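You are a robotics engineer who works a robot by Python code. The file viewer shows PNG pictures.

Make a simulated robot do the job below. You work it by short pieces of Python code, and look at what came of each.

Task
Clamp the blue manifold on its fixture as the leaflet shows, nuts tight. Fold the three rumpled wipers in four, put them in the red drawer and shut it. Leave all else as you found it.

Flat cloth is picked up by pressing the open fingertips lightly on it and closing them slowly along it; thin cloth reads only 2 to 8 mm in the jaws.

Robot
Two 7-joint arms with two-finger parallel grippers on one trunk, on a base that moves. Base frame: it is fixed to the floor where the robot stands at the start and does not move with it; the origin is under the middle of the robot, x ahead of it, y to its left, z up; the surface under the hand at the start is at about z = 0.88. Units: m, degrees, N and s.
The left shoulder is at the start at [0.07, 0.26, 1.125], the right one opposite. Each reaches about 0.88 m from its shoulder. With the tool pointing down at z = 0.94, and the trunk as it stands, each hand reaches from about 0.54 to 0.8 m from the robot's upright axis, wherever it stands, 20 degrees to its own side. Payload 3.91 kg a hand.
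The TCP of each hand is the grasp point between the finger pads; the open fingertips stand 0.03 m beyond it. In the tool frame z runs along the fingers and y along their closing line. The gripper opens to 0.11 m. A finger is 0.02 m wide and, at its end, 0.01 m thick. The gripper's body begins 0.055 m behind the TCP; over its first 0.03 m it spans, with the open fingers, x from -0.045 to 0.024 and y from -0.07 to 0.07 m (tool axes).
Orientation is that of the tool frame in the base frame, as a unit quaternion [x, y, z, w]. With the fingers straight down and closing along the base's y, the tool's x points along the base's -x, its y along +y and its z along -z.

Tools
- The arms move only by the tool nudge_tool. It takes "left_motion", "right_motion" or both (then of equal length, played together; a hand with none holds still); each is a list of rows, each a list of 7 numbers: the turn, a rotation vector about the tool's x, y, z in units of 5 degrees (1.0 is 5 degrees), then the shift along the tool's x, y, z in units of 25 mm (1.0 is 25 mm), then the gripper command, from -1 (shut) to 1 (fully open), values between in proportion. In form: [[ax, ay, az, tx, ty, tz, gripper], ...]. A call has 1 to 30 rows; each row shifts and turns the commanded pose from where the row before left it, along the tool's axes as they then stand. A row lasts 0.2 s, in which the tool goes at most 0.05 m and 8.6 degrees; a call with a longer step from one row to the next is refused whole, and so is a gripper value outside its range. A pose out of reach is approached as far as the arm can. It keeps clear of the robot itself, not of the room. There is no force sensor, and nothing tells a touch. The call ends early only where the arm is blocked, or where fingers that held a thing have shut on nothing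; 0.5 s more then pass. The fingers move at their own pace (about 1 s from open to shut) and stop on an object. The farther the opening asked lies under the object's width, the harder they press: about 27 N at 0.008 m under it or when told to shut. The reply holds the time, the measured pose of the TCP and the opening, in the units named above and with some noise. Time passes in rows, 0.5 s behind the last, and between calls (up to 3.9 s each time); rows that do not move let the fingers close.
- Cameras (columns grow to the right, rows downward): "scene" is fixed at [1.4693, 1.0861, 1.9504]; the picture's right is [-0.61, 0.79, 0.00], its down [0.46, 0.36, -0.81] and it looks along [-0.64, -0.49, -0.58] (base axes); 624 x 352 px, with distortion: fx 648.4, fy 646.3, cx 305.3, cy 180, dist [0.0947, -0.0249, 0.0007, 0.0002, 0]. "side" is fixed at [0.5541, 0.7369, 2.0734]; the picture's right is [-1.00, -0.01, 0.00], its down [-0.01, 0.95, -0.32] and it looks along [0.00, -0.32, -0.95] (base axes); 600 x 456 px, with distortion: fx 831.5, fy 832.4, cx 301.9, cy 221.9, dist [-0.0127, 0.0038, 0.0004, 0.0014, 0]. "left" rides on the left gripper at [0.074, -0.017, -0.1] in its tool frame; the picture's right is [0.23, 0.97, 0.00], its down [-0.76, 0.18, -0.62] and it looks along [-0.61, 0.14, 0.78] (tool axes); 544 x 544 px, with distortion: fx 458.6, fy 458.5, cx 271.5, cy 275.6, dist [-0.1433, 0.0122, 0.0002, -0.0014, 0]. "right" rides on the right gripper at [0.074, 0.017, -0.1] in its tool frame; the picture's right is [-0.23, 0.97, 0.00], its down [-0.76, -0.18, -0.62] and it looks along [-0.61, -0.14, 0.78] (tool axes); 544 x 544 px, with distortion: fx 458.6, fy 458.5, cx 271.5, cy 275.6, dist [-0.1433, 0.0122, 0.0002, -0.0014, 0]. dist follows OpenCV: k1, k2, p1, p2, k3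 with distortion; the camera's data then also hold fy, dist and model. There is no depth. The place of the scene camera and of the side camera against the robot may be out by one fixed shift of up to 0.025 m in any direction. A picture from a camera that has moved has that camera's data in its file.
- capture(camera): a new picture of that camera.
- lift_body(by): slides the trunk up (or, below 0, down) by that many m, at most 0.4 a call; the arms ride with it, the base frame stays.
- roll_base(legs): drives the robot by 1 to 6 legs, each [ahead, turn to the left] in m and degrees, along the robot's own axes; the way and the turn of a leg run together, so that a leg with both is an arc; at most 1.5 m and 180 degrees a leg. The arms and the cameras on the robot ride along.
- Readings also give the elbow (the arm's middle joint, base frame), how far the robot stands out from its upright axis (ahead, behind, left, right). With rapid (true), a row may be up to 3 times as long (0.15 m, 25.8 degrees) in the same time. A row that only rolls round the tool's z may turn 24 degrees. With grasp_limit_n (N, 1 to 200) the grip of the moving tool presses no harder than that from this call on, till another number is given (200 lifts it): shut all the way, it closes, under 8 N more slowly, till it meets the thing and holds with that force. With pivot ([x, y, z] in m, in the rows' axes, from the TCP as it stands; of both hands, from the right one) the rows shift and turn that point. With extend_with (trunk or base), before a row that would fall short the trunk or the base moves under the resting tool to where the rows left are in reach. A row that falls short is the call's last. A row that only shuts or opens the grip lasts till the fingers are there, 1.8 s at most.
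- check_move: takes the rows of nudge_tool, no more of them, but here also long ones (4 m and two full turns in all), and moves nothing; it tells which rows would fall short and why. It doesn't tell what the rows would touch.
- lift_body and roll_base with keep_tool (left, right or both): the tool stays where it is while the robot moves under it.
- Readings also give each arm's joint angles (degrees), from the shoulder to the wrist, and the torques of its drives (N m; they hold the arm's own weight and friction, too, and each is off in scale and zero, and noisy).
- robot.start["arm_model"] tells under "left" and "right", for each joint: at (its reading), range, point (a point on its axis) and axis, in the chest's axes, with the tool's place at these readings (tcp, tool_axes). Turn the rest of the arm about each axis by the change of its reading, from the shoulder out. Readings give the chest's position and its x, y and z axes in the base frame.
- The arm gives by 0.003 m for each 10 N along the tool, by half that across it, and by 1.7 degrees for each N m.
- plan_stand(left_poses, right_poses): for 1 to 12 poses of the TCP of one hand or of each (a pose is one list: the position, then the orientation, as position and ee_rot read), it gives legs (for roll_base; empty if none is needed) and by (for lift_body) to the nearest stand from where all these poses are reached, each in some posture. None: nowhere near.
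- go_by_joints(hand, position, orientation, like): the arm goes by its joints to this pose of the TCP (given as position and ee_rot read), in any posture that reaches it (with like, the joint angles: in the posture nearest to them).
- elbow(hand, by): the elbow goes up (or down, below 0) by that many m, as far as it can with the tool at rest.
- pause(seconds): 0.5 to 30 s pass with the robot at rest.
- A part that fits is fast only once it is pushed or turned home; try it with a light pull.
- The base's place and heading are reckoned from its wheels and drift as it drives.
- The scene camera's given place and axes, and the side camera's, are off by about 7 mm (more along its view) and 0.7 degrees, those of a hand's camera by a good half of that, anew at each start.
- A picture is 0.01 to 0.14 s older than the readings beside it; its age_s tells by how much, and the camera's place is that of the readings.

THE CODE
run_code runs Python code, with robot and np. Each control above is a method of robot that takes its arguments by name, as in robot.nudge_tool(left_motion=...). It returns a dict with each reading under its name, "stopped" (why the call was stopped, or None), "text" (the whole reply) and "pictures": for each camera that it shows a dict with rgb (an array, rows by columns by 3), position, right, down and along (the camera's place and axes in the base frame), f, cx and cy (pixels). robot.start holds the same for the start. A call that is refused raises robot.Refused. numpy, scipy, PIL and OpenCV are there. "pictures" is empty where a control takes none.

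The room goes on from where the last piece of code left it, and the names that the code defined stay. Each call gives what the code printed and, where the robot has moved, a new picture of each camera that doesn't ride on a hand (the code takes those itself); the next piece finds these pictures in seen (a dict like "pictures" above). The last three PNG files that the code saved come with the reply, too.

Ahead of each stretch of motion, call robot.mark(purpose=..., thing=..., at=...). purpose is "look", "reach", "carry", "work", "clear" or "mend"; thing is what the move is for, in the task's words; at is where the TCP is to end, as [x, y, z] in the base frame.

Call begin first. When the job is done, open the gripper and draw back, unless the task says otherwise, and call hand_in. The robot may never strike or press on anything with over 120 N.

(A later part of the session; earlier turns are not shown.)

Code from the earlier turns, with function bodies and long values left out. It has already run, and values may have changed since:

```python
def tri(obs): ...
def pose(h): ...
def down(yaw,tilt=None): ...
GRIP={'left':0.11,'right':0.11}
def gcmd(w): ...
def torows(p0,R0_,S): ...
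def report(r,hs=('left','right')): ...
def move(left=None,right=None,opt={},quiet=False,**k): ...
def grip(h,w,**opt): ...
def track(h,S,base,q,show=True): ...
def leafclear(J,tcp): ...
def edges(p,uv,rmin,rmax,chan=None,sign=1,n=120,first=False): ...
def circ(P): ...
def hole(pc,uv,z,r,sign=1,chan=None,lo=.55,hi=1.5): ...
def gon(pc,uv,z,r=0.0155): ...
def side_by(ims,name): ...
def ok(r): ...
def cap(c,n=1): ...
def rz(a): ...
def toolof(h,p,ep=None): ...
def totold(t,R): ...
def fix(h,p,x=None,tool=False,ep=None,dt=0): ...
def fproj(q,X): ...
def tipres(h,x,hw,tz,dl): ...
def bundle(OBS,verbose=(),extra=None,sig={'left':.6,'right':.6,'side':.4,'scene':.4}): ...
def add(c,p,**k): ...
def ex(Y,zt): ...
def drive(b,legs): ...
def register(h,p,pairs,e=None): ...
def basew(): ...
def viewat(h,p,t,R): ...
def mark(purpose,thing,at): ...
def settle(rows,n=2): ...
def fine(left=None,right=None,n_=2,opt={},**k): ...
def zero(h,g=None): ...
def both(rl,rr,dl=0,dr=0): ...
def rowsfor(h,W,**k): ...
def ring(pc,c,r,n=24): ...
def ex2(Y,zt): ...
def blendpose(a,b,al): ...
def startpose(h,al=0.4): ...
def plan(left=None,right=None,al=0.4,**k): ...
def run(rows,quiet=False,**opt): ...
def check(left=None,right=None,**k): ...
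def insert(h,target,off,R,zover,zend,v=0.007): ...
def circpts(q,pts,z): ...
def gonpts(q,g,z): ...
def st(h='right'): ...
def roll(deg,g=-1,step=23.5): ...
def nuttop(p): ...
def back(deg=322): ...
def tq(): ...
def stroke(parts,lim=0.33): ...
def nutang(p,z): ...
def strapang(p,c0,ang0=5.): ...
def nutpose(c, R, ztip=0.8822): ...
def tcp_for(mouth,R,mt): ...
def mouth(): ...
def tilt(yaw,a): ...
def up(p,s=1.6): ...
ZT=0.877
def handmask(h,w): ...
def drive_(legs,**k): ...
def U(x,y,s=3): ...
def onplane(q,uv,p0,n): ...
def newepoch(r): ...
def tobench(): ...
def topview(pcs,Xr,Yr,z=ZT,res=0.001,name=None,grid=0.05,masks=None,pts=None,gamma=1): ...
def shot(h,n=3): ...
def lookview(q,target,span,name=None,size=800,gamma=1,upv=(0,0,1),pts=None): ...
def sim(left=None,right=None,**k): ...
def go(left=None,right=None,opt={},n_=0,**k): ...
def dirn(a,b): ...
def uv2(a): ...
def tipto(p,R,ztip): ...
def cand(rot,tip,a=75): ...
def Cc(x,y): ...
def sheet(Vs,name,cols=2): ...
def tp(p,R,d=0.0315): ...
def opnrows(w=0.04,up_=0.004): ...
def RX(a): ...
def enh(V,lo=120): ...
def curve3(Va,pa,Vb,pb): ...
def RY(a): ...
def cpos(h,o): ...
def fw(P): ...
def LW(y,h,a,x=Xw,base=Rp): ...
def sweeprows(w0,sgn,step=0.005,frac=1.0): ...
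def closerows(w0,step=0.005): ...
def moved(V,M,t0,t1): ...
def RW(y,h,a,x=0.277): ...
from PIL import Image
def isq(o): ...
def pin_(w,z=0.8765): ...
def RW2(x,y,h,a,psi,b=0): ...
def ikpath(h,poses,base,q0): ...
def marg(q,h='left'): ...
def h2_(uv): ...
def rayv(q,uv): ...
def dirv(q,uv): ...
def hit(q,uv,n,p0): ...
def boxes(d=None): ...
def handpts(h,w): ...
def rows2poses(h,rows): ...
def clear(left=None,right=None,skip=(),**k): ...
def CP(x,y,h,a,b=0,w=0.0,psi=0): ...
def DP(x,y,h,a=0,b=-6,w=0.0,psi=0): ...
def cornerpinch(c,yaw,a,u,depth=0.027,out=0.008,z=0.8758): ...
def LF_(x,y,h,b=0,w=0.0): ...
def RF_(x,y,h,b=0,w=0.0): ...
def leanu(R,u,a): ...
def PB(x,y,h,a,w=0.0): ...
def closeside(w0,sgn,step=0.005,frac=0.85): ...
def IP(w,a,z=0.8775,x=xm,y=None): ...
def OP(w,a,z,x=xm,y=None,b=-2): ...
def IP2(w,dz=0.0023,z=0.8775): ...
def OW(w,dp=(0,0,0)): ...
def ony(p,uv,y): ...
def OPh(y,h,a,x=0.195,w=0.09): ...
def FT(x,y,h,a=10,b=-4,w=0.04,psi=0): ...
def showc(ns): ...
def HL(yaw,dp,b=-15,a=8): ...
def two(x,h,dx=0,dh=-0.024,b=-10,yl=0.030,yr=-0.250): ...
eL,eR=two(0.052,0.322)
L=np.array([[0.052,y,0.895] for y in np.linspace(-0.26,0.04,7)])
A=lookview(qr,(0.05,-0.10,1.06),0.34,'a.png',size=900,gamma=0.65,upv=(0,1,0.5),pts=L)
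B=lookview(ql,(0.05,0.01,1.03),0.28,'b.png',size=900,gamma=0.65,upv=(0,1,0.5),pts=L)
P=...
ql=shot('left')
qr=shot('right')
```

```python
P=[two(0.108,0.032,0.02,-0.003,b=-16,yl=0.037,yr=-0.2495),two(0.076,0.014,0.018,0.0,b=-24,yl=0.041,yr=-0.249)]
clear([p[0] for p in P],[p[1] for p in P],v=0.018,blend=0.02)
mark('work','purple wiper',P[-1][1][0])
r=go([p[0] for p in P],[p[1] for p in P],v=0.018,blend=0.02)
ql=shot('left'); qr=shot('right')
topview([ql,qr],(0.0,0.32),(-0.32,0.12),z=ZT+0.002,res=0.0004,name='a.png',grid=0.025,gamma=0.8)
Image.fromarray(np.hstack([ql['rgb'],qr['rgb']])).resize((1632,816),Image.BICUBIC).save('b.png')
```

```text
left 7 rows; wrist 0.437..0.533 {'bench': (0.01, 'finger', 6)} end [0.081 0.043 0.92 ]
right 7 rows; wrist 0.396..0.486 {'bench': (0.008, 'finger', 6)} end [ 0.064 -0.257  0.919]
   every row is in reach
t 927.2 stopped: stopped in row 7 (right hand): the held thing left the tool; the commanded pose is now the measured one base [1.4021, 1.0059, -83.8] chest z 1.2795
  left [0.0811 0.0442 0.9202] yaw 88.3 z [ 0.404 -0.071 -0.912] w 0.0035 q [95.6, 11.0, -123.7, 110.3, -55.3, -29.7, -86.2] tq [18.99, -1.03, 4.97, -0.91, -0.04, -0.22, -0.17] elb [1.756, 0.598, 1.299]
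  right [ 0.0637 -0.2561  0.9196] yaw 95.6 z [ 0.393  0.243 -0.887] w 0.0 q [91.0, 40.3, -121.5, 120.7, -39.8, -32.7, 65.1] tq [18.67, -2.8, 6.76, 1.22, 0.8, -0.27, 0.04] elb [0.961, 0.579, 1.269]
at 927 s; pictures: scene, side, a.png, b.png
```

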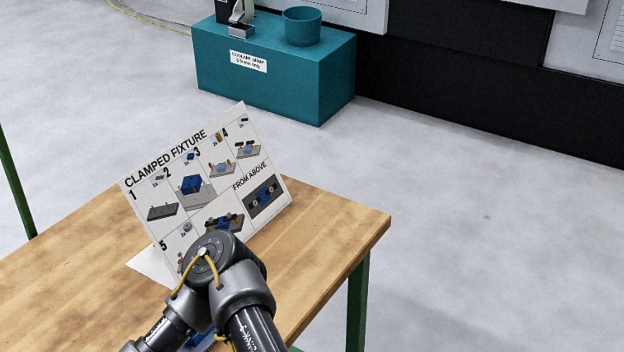

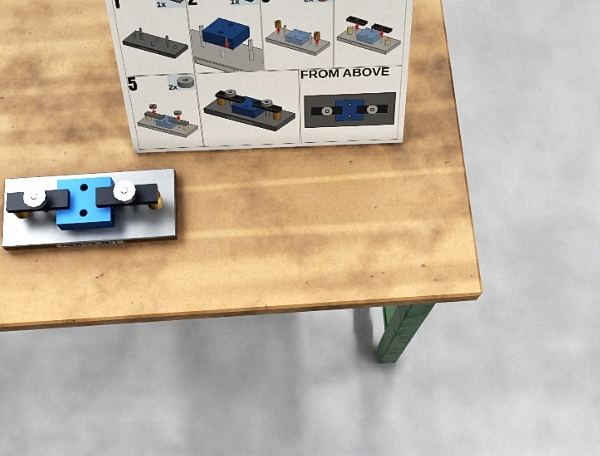

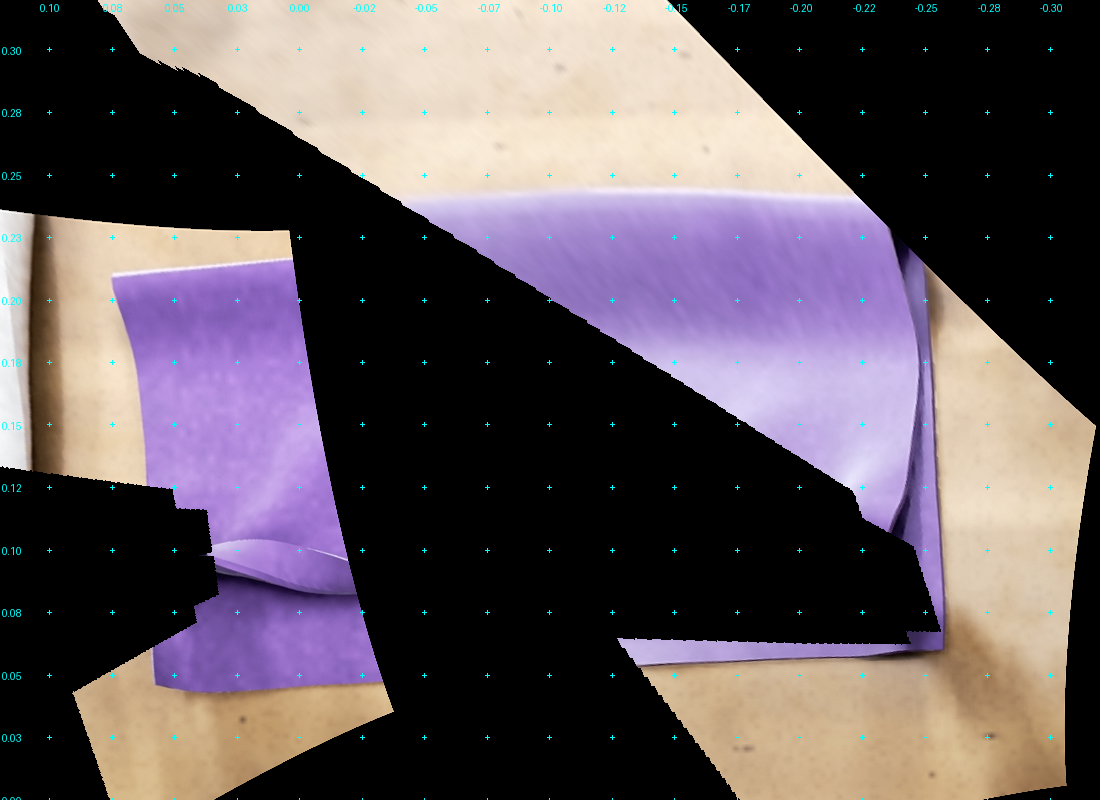

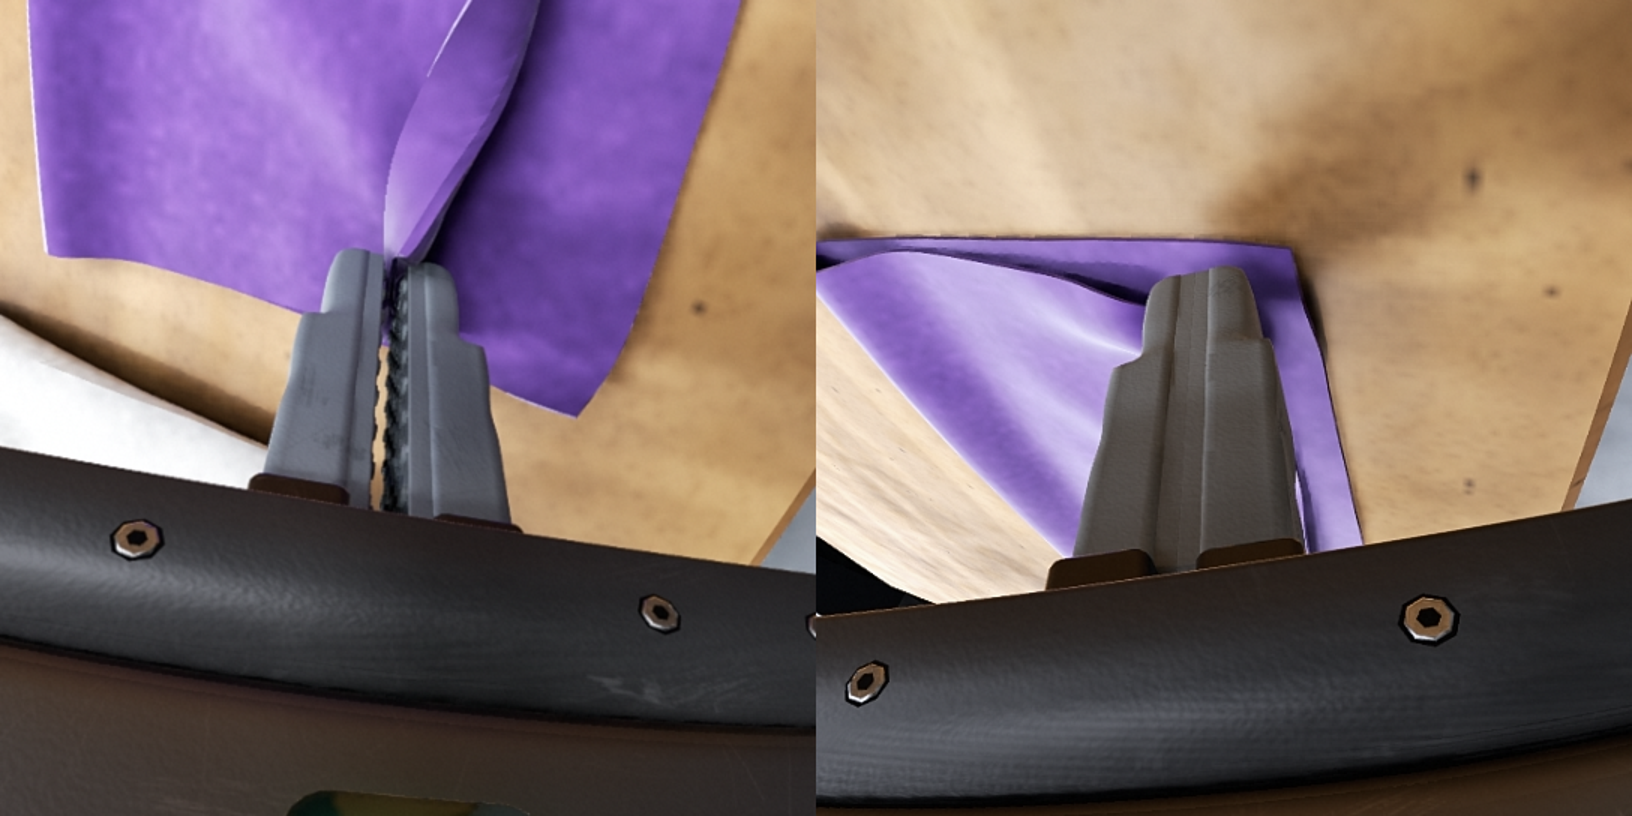

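```python
GRIP['right']=0.0
WR=[(np.array([0.068,-0.262,0.955]),RY(-12)@tilt(90,14),0.03),(np.array([0.10,-0.262,1.0]),RY(0)@tilt(90,10),0.08)]
mark('mend','purple wiper',WR[-1][0])
r=go(None,WR,v=0.028,al=0)
ql=shot('left'); qr=shot('right')
topview([ql,qr],(0.0,0.32),(-0.32,0.12),z=ZT+0.003,res=0.0004,name='a.png',grid=0.025,gamma=0.8)
A=lookview(qr,(0.12,-0.17,ZT),0.30,'b.png',size=1000,gamma=0.8)
```

```text
t 929.0 stopped: None base [1.4021, 1.0059, -83.8] chest z 1.2788
  right [ 0.1    -0.2621  1.0009] yaw 89.9 z [-0.002  0.177 -0.984] w 0.0795 q [104.7, 32.4, -118.9, 102.9, -57.3, 11.2, 71.2] tq [20.41, -3.93, 7.22, -0.61, 0.47, -0.1, 0.14] elb [1.008, 0.563, 1.349]
at 929 s; pictures: scene, side, a.png, b.png
```

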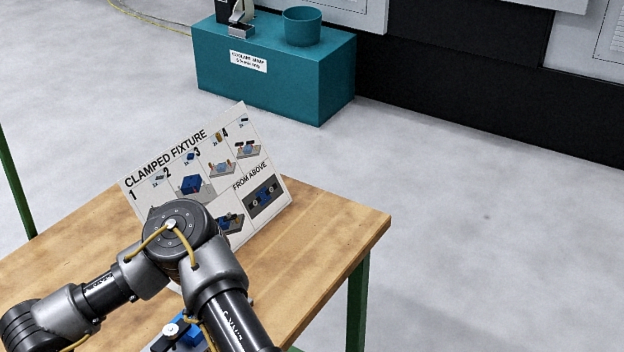

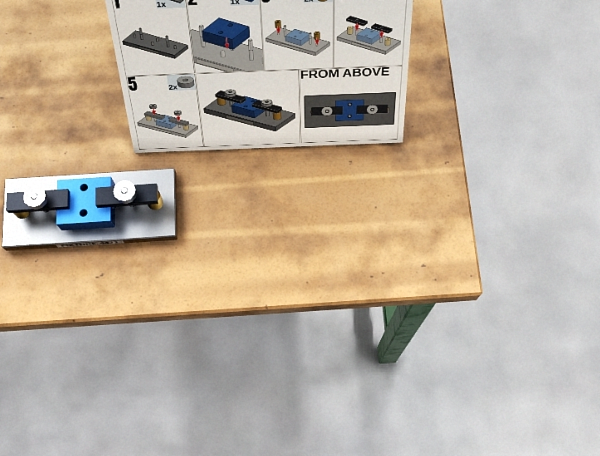

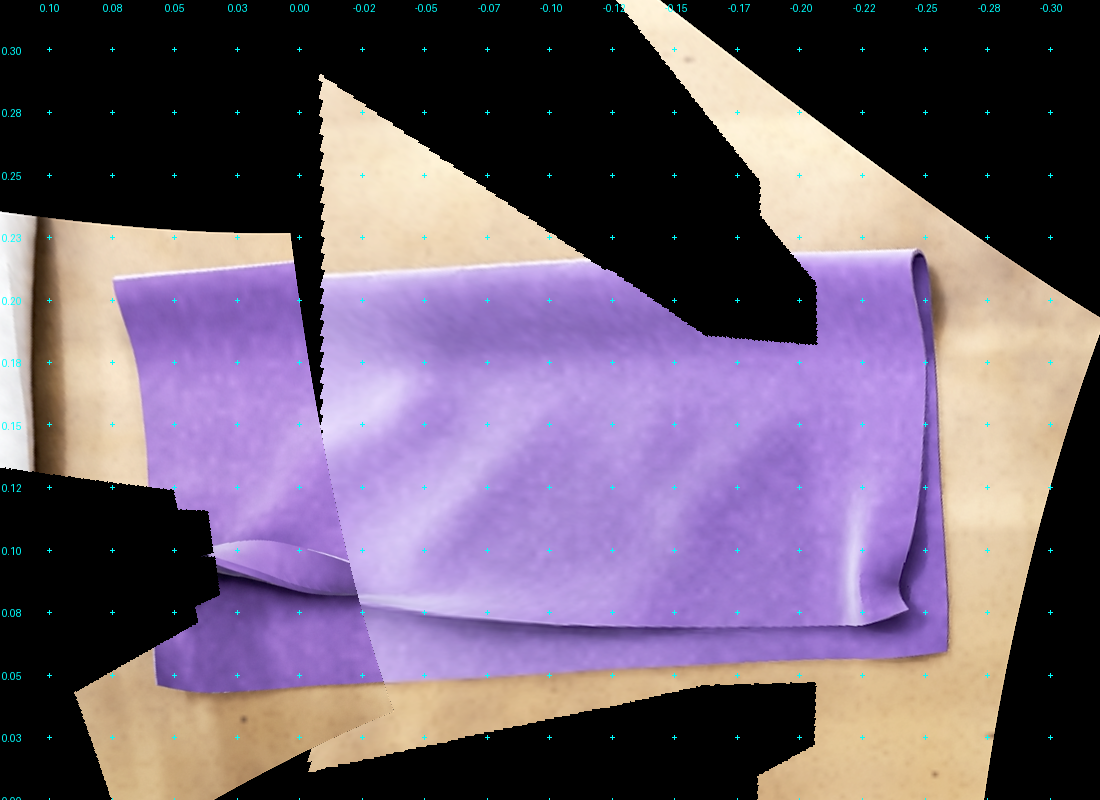

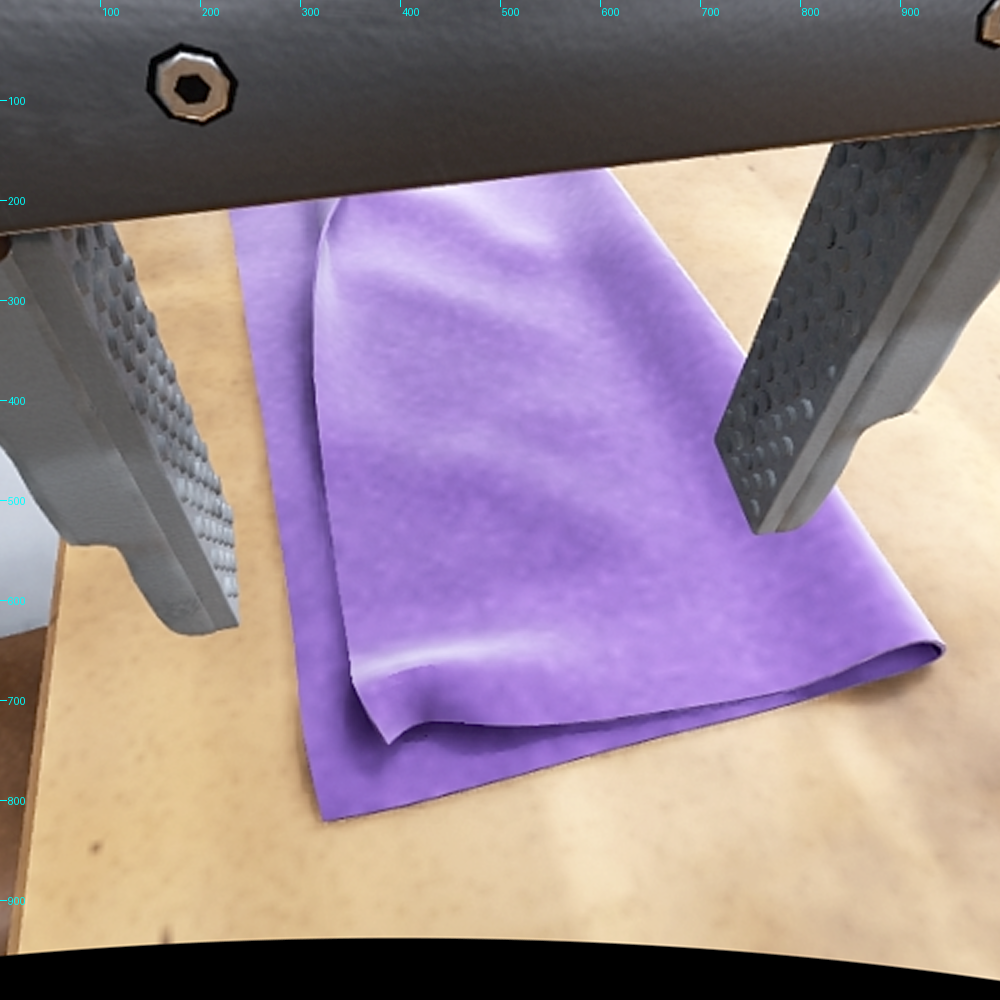

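```python
def LP(x,y,h,b,w=0):
    R=RY(b)@tilt(90,-4); return (tp(np.array([x,y,ZT+h]),R),R,w)
WL=[LP(0.108,0.039,0.052,-22),LP(0.088,0.038,0.036,-26),LP(0.076,0.038,0.015,-30)]
clear(WL,None,v=0.014,blend=0.01,al=0)
mark('work','purple wiper',WL[-1][0])
r=go(WL,None,v=0.014,blend=0.01,al=0)
ql=shot('left'); qr=shot('right')
topview([ql,qr],(0.0,0.32),(-0.32,0.12),z=ZT+0.003,res=0.0004,name='a.png',grid=0.025,gamma=0.8)
```

```text
left 8 rows; wrist 0.410..0.438 {'bench': (0.01, 'finger', 7)} end [0.06  0.04  0.919]
   every row is in reach
t 930.9 stopped: None base [1.4021, 1.0059, -83.8] chest z 1.2788
  left [0.06   0.0403 0.9196] yaw 87.9 z [ 0.497 -0.069 -0.865] w 0.0032 q [94.7, 7.9, -125.3, 116.3, -59.9, -40.1, -76.7] tq [18.17, -1.14, 4.23, -0.2, -0.3, -0.52, -0.08] elb [1.736, 0.594, 1.292]
at 931 s; pictures: scene, side, a.png
```

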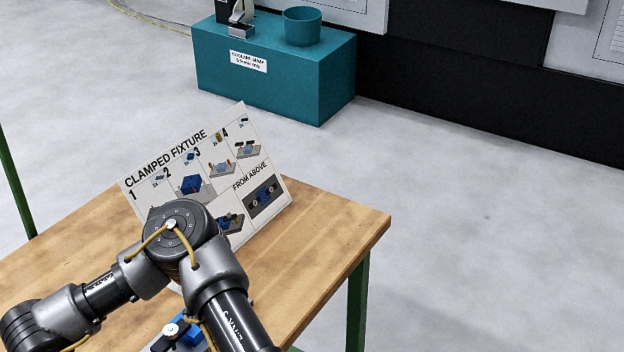

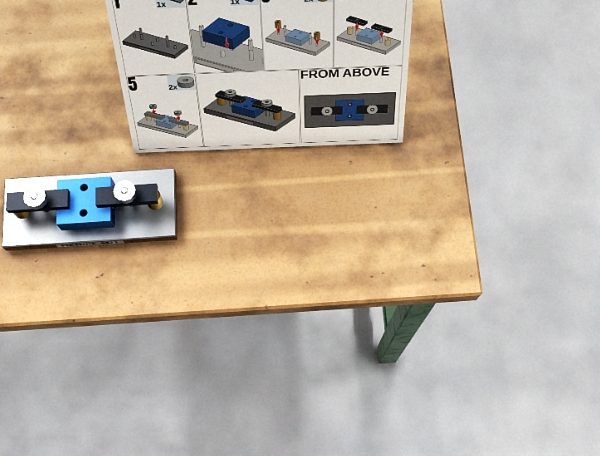

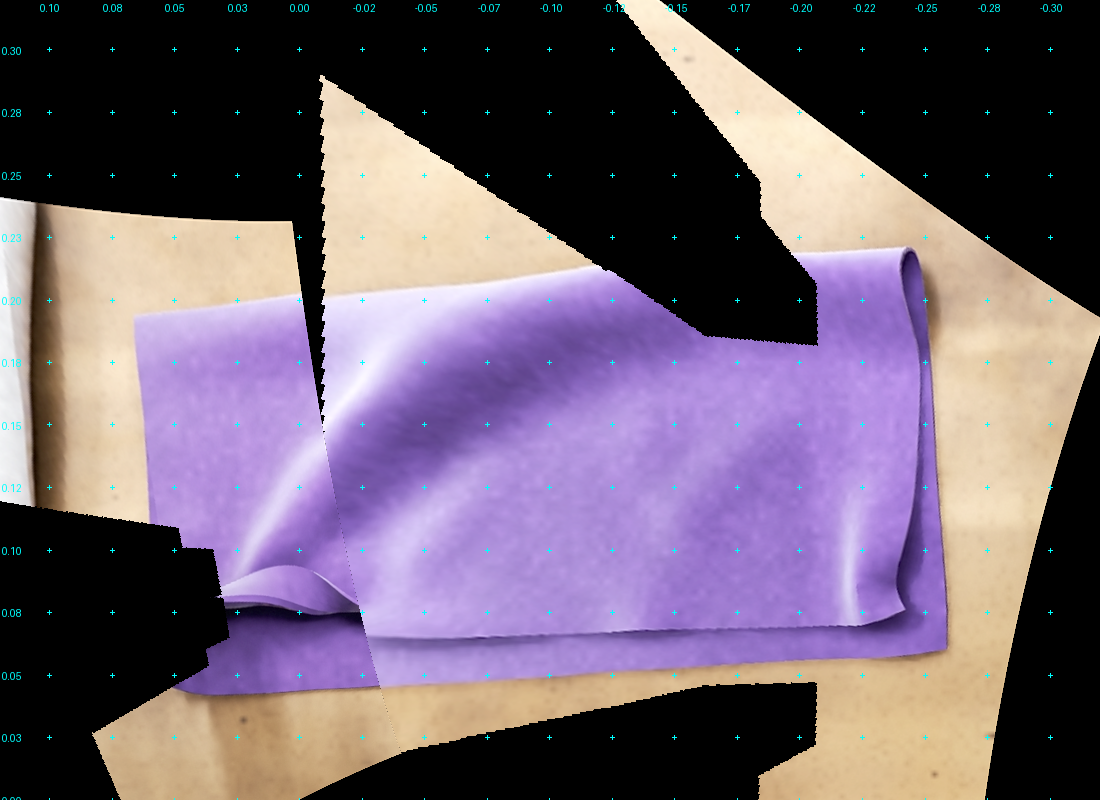

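```python
WL=[LP(0.072,0.038,0.022,-30,0.028),LP(0.055,0.038,0.045,-26,0.04),LP(0.10,0.04,0.11,-6,0.08)]
clear(WL,None,v=0.014,blend=0.01,al=0)
mark('clear','purple wiper',WL[-1][0])
rows,_=plan(WL[:1],None,al=0,n=4)
r=run(rows,quiet=True)
r=go(WL[1:],None,v=0.025,blend=0.015,al=0)
ql=shot('left'); qr=shot('right')
topview([ql,qr],(0.0,0.32),(-0.32,0.12),z=ZT+0.003,res=0.0004,name='a.png',grid=0.025,gamma=0.8)
A=lookview(qr,(0.12,-0.10,ZT),0.30,'b.png',size=1000,gamma=0.8)
```

```text
left 11 rows; wrist 0.391..0.469 {'bench': (0.01, 'finger', 0)} end [0.097 0.042 1.018]
   every row is in reach
t 933.9 stopped: None base [1.4021, 1.0059, -83.7] chest z 1.2803
  left [0.0968 0.0423 1.0185] yaw 89.7 z [ 0.102 -0.072 -0.992] w 0.08 q [106.3, 13.2, -116.0, 101.4, -60.8, 5.8, -93.2] tq [20.58, 0.16, 5.61, -2.61, 0.07, -0.27, -0.08] elb [1.766, 0.612, 1.372]
at 934 s; pictures: scene, side, a.png, b.png
```

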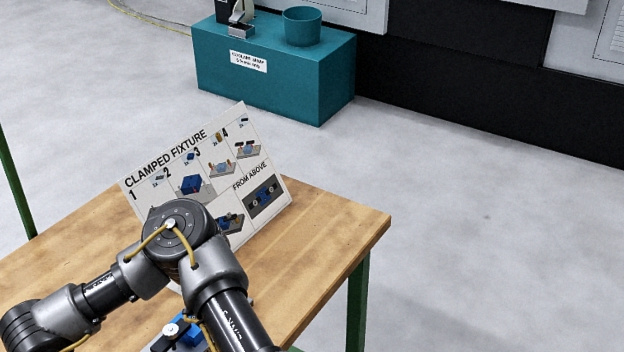

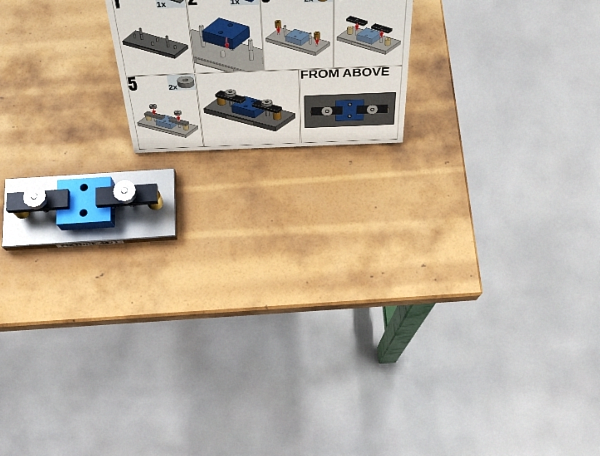

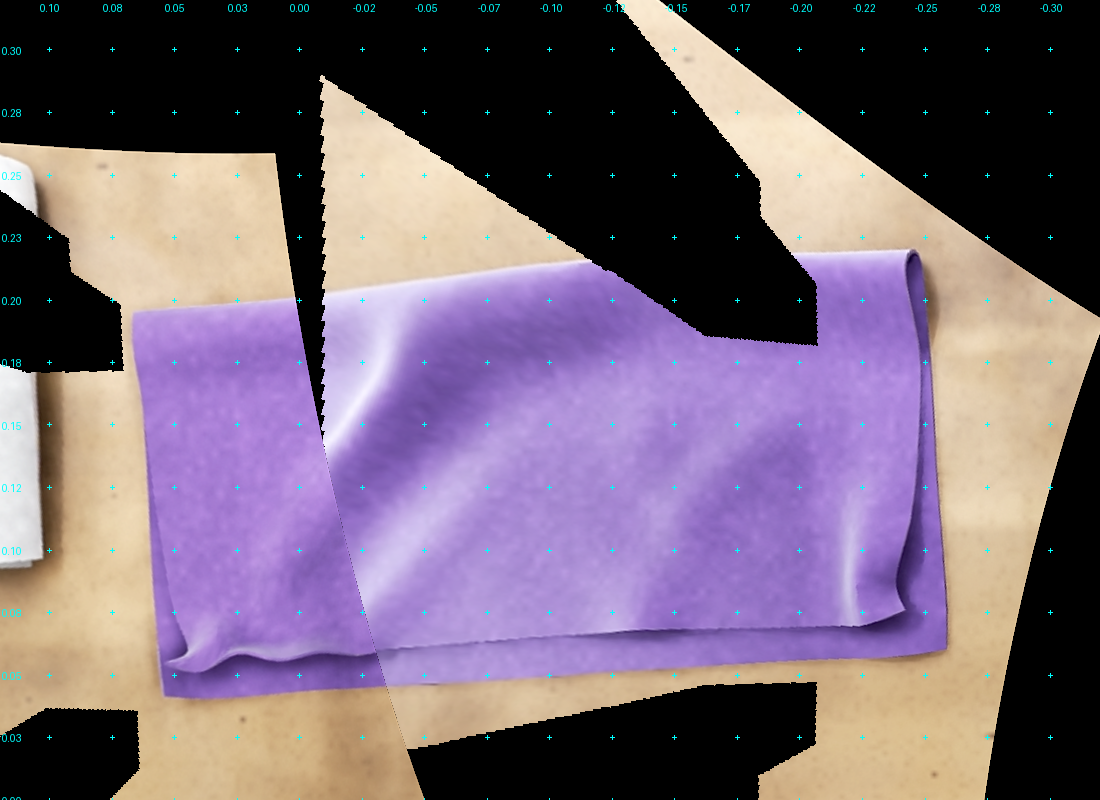

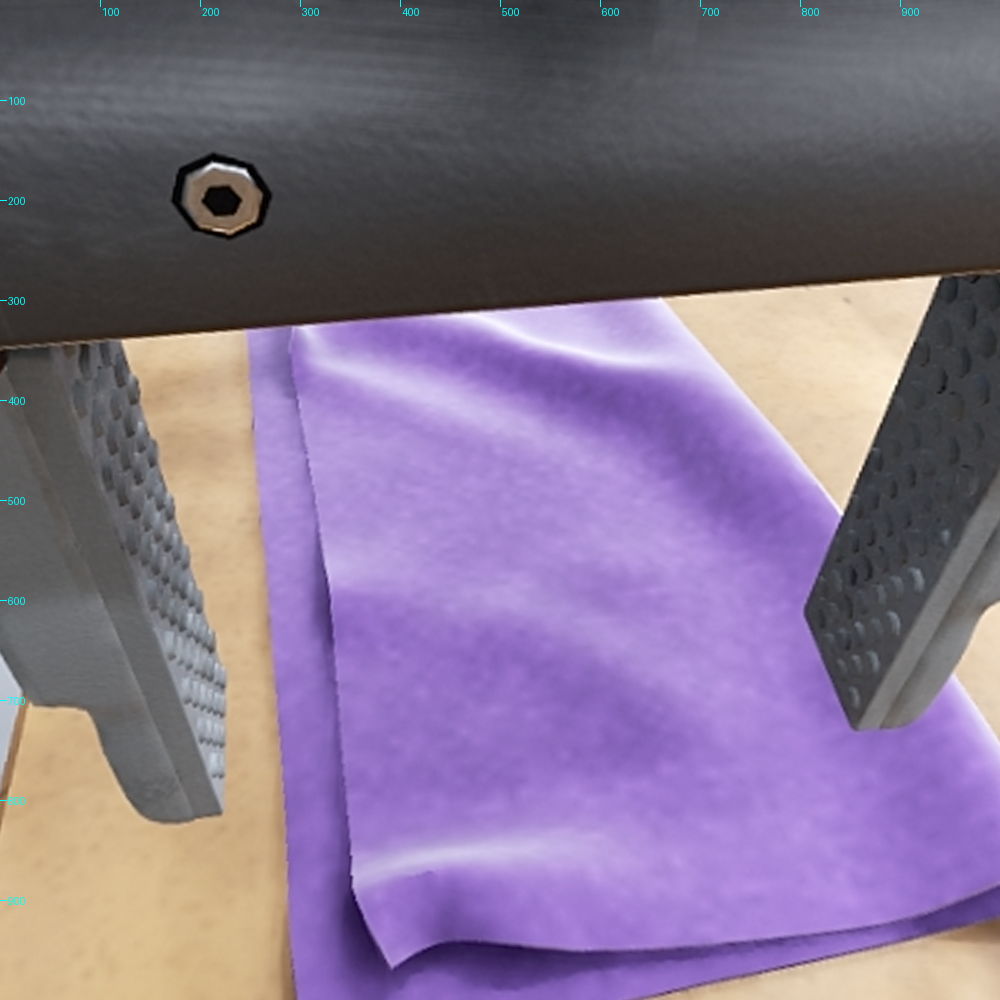

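```python
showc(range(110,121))
A=lookview(qr,(0.14,-0.25,ZT),0.19,'a.png',size=1000,gamma=0.8)
topview([qr],(0.04,0.24),(-0.30,-0.18),z=ZT+0.003,res=0.0002,name='b.png',grid=0.01,gamma=0.8)
```

```text
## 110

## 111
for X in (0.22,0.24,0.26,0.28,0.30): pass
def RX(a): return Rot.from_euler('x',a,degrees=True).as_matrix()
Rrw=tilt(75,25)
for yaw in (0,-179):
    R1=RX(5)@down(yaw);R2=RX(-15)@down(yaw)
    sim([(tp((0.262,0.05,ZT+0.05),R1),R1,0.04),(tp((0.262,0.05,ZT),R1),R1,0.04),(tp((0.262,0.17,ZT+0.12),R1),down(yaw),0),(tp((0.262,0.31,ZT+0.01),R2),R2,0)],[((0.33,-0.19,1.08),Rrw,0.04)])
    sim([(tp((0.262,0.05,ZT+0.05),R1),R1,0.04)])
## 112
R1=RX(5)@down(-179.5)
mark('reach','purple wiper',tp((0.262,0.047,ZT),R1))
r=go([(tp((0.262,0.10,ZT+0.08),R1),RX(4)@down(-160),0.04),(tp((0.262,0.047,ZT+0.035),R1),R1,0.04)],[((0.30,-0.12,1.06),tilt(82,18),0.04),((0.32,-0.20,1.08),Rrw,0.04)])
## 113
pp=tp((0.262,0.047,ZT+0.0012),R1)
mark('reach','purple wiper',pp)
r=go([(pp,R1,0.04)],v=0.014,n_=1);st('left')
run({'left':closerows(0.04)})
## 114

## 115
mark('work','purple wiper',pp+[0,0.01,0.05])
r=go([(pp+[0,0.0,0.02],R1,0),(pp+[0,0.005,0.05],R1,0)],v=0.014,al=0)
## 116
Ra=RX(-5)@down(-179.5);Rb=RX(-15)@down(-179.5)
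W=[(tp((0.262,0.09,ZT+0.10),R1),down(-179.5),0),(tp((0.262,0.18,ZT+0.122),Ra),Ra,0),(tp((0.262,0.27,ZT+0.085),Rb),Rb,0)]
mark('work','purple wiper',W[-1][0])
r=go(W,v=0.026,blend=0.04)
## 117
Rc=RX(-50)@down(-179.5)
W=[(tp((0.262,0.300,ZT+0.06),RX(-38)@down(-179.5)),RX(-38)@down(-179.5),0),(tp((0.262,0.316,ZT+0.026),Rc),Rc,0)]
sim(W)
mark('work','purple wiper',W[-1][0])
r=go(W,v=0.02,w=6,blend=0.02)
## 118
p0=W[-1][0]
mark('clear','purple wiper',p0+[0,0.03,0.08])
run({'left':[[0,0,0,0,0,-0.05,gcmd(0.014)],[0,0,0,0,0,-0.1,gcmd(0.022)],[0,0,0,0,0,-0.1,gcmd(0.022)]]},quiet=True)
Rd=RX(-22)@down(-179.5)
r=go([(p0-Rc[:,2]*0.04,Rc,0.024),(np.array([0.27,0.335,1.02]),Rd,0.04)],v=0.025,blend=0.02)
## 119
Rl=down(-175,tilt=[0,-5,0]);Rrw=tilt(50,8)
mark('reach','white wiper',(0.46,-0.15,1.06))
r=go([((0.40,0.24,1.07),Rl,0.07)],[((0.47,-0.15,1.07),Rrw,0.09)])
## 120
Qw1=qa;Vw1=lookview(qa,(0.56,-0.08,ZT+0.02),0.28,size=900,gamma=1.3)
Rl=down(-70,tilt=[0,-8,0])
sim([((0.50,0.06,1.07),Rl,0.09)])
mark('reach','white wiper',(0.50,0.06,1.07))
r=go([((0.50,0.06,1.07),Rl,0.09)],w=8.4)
at 934 s; pictures: a.png, b.png
```

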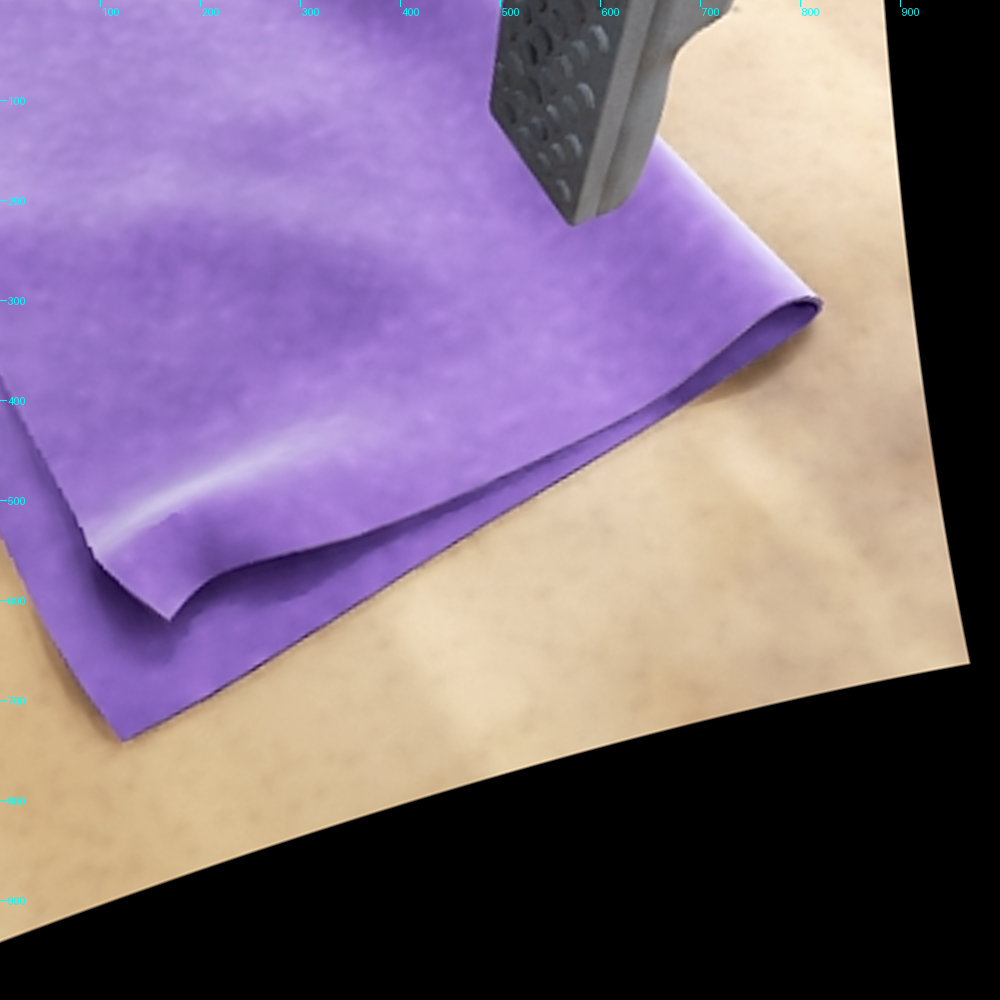

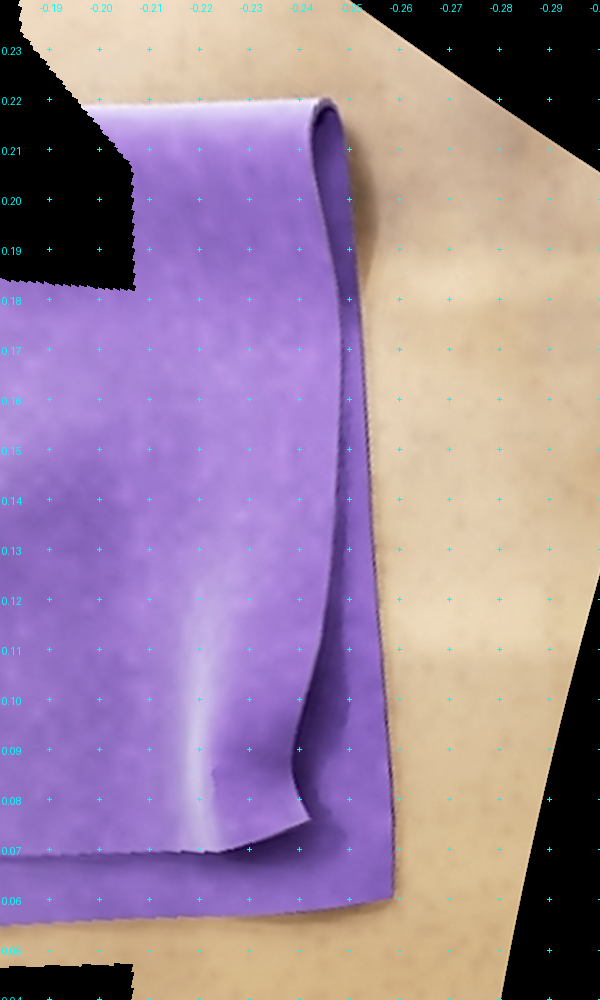

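```python
PSI=3.5
def IPR(w,a,z,x=0.141,y=-0.2195,b=-2):
    R=RY(b)@RX(a)@down(179.5+PSI); pin=np.array([x,y+0.004,z])
    return (tp(pin+R[:,1]*(w/2+0.004),R),R,w)
WR=[(np.array([0.128,-0.248,0.965]),RY(-1)@down(150),0.05),IPR(0.043,3,0.897),IPR(0.043,3,0.8785)]
WL=[(np.array([0.09,0.16,1.06]),down(180),0.09),(np.array([0.085,0.32,1.04]),tilt(-88,42),0.09)]
clear(WL,WR[:2],v=0.03,w=8); sim(WL,WR[:2],v=0.03,w=8)
mark('reach','purple wiper',WR[-1][0])
r=go(WL,WR[:2],v=0.03,w=8,blend=0.02)
r=go(None,WR[2:],v=0.012,n_=1); st('right')
ql=shot('left'); qr=shot('right')
V2=lookview(qr,(0.141,-0.24,ZT+0.005),0.14,'b.png',size=800,upv=(-1,0,0.3),gamma=0.8)
V1=lookview(ql,(0.135,-0.10,ZT+0.005),0.3,'a.png',size=800,gamma=0.8)
```

```text
left 26 rows; wrist 0.455..0.513 {} end [0.085 0.32  1.04 ]
right 26 rows; wrist 0.468..0.521 {'bench': (0.017, 'finger', 25)} end [ 0.141 -0.243  0.927]
   every row is in reach
left 26 rows; end q [ 90.  63. -97.  90. -61.  36.  36.] max err 0.00 elbow [-0.17  0.53  1.28]
right 26 rows; end q [ 103.   17. -137.   90.  -43.   11.  -19.] max err 0.00 elbow [ 0.01 -0.4   1.34]
t 939.7 stopped: None base [1.4021, 1.0059, -83.8] chest z 1.2797
  left [0.0852 0.3194 1.0397] yaw -88.2 z [ 0.025 -0.668 -0.744] w 0.089 q [91.9, 63.0, -98.9, 89.4, -59.7, 37.2, 35.5] tq [15.69, -1.95, 6.61, -0.89, 0.66, 0.5, -0.15] elb [2.011, 0.805, 1.281]
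  right [ 0.1406 -0.2422  0.9266] yaw -177.1 z [ 0.039  0.049 -0.998] w 0.0447 q [98.8, 19.7, -127.4, 89.0, -52.3, 7.8, -22.5] tq [23.15, -1.81, 6.15, -0.87, 0.26, -0.16, 0.14] elb [1.087, 0.536, 1.317]
t 940.8 stopped: None base [1.4021, 1.0059, -83.7] chest z 1.2798
  right [ 0.1413 -0.2419  0.9116] yaw -177.1 z [ 0.042  0.048 -0.998] w 0.0444 q [97.0, 19.3, -127.7, 87.5, -51.4, 6.9, -23.3] tq [19.96, -2.82, 4.56, -0.67, 0.12, 0.04, 0.16] elb [1.09, 0.534, 1.305]
  meas z 0.9116 cmd z 0.9087  xy err [0.     0.0007]  yaw lag -0.1
at 941 s; pictures: scene, side, b.png, a.png
```

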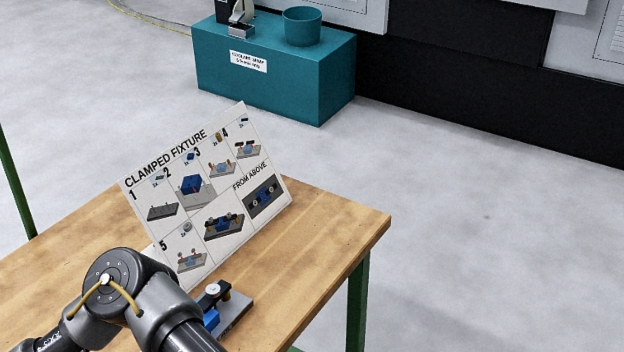

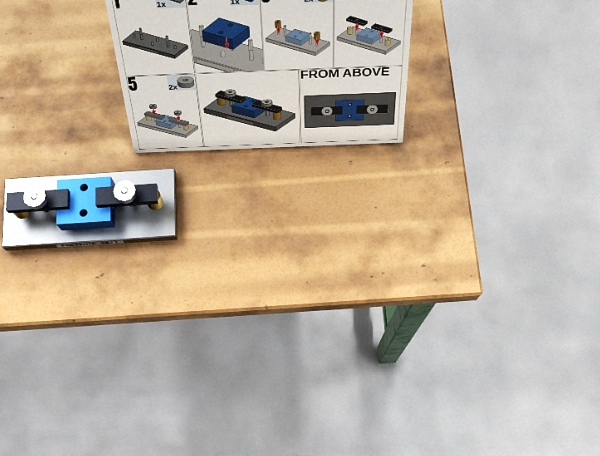

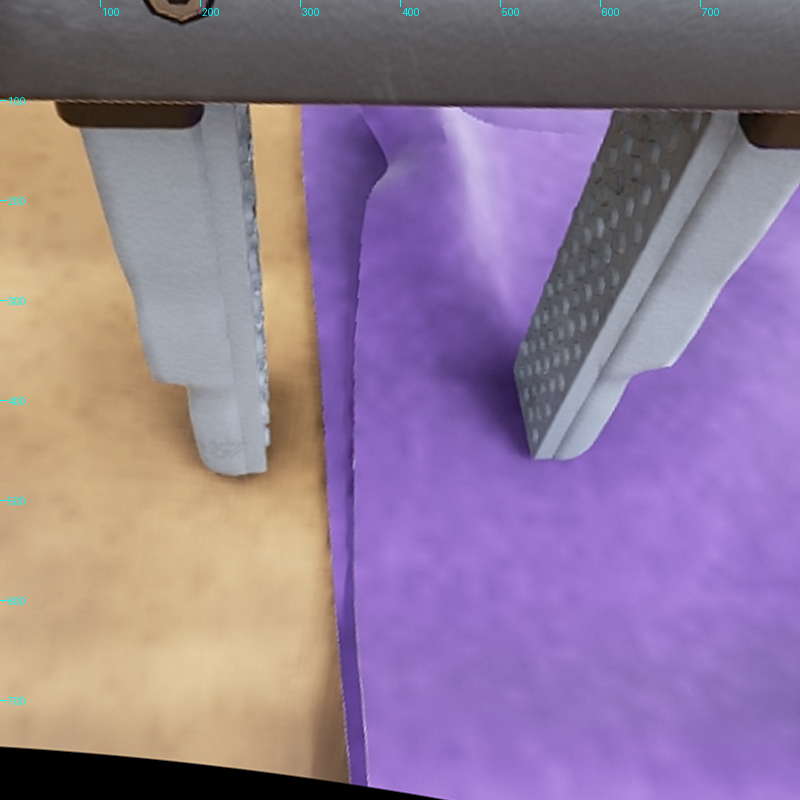

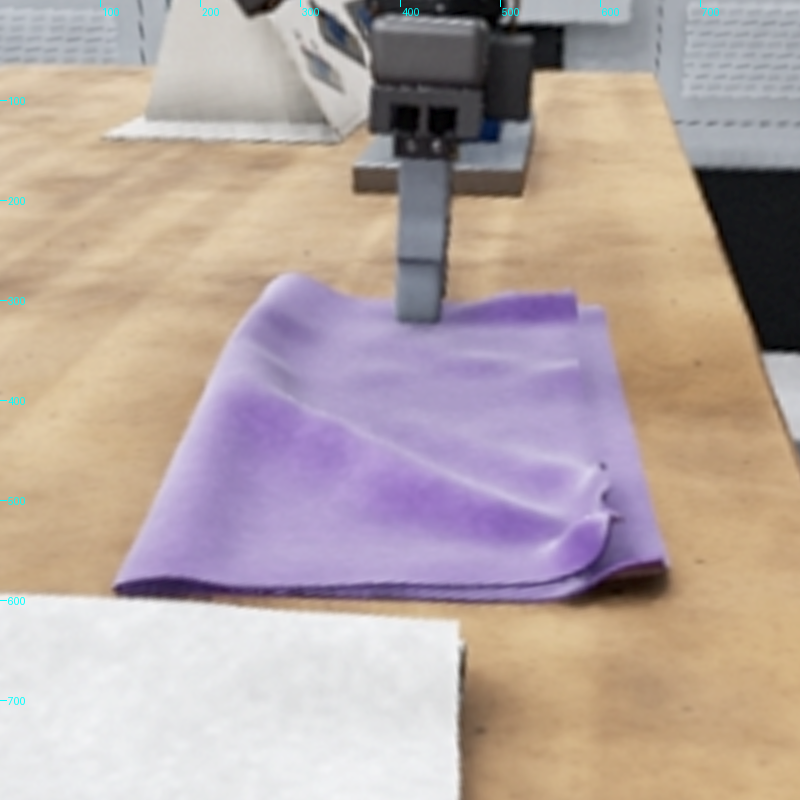

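```python
WR=[IPR(0.036,3.3,0.8792),IPR(0.024,4.3,0.8795),IPR(0.013,4.5,0.8795)]
e=IPR(0.005,4.5,0.8797);WR.append((e[0],e[1],0.0))
rows,_=plan(None,WR,v=0.003,al=0,blend=0.002,ease=False)
r=run({'right':rows['right']+[[0,0,0,0,0,0,-1]]}); st('right')
ql=shot('left'); qr=shot('right')
V2=lookview(qr,(0.141,-0.225,ZT+0.005),0.14,'b.png',size=800,upv=(-1,0,0.3),gamma=0.8)
```

```text
t 942.7 stopped: None base [1.4021, 1.0059, -83.8] chest z 1.2797
  right [ 0.1404 -0.2246  0.9122] yaw -176.7 z [ 0.036  0.077 -0.996] w 0.0029 q [96.4, 18.4, -126.5, 87.1, -51.0, 7.4, -22.9] tq [19.96, -3.45, 5.36, -0.16, 0.52, -0.06, 0.15] elb [1.096, 0.533, 1.303]
  meas z 0.9122 cmd z 0.9106  xy err [ 0.0001 -0.0001]  yaw lag 0.3
at 943 s; pictures: scene, side, b.png
```

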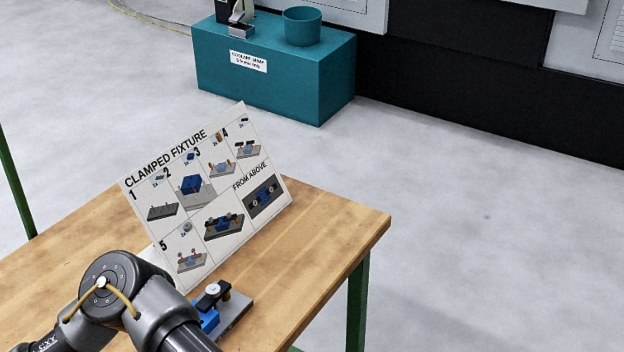

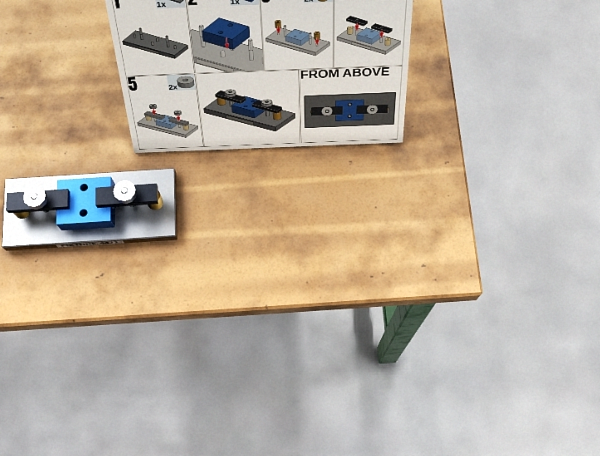

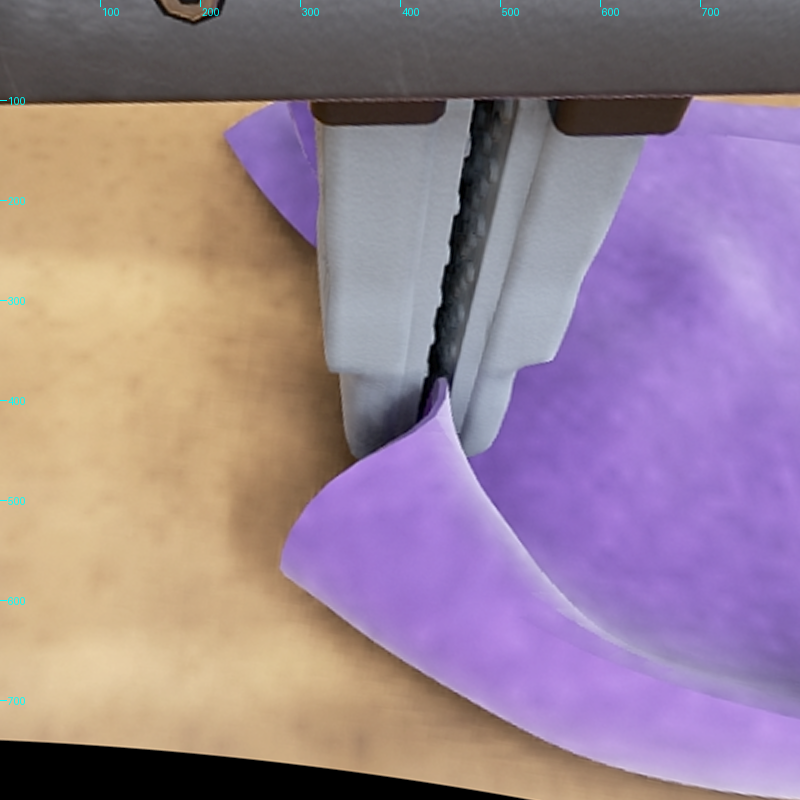

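```python
def FP(y,h,a,w=0,dx=0):
    x=0.141-(y+0.2195)*np.tan(np.radians(PSI))+dx
    return CP(x,y,h,a,-2,w,PSI)
WR=[FP(-0.214,0.028,3),FP(-0.175,0.075,-2),FP(-0.115,0.112,-10)]
mark('work','purple wiper',WR[-1][0])
r=go(None,WR,v=0.024,al=0,blend=0.03)
ql=shot('left'); qr=shot('right')
V2=lookview(qr,(0.135,-0.115,ZT+0.08),0.2,'b.png',size=800,upv=(-1,0,0.3),gamma=0.8)
V1=lookview(ql,(0.135,-0.10,ZT+0.05),0.28,'a.png',size=900,gamma=0.8)
```

```text
t 944.9 stopped: None base [1.4021, 1.0059, -83.8] chest z 1.2802
  right [ 0.1329 -0.1096  1.0196] yaw -176.9 z [ 0.041 -0.171 -0.984] w 0.0029 q [107.3, -4.8, -123.4, 78.8, -68.8, 20.1, -11.1] tq [22.41, -0.05, 5.06, -2.69, -0.37, -0.27, 0.13] elb [1.248, 0.554, 1.376]
at 945 s; pictures: scene, side, b.png, a.png
```

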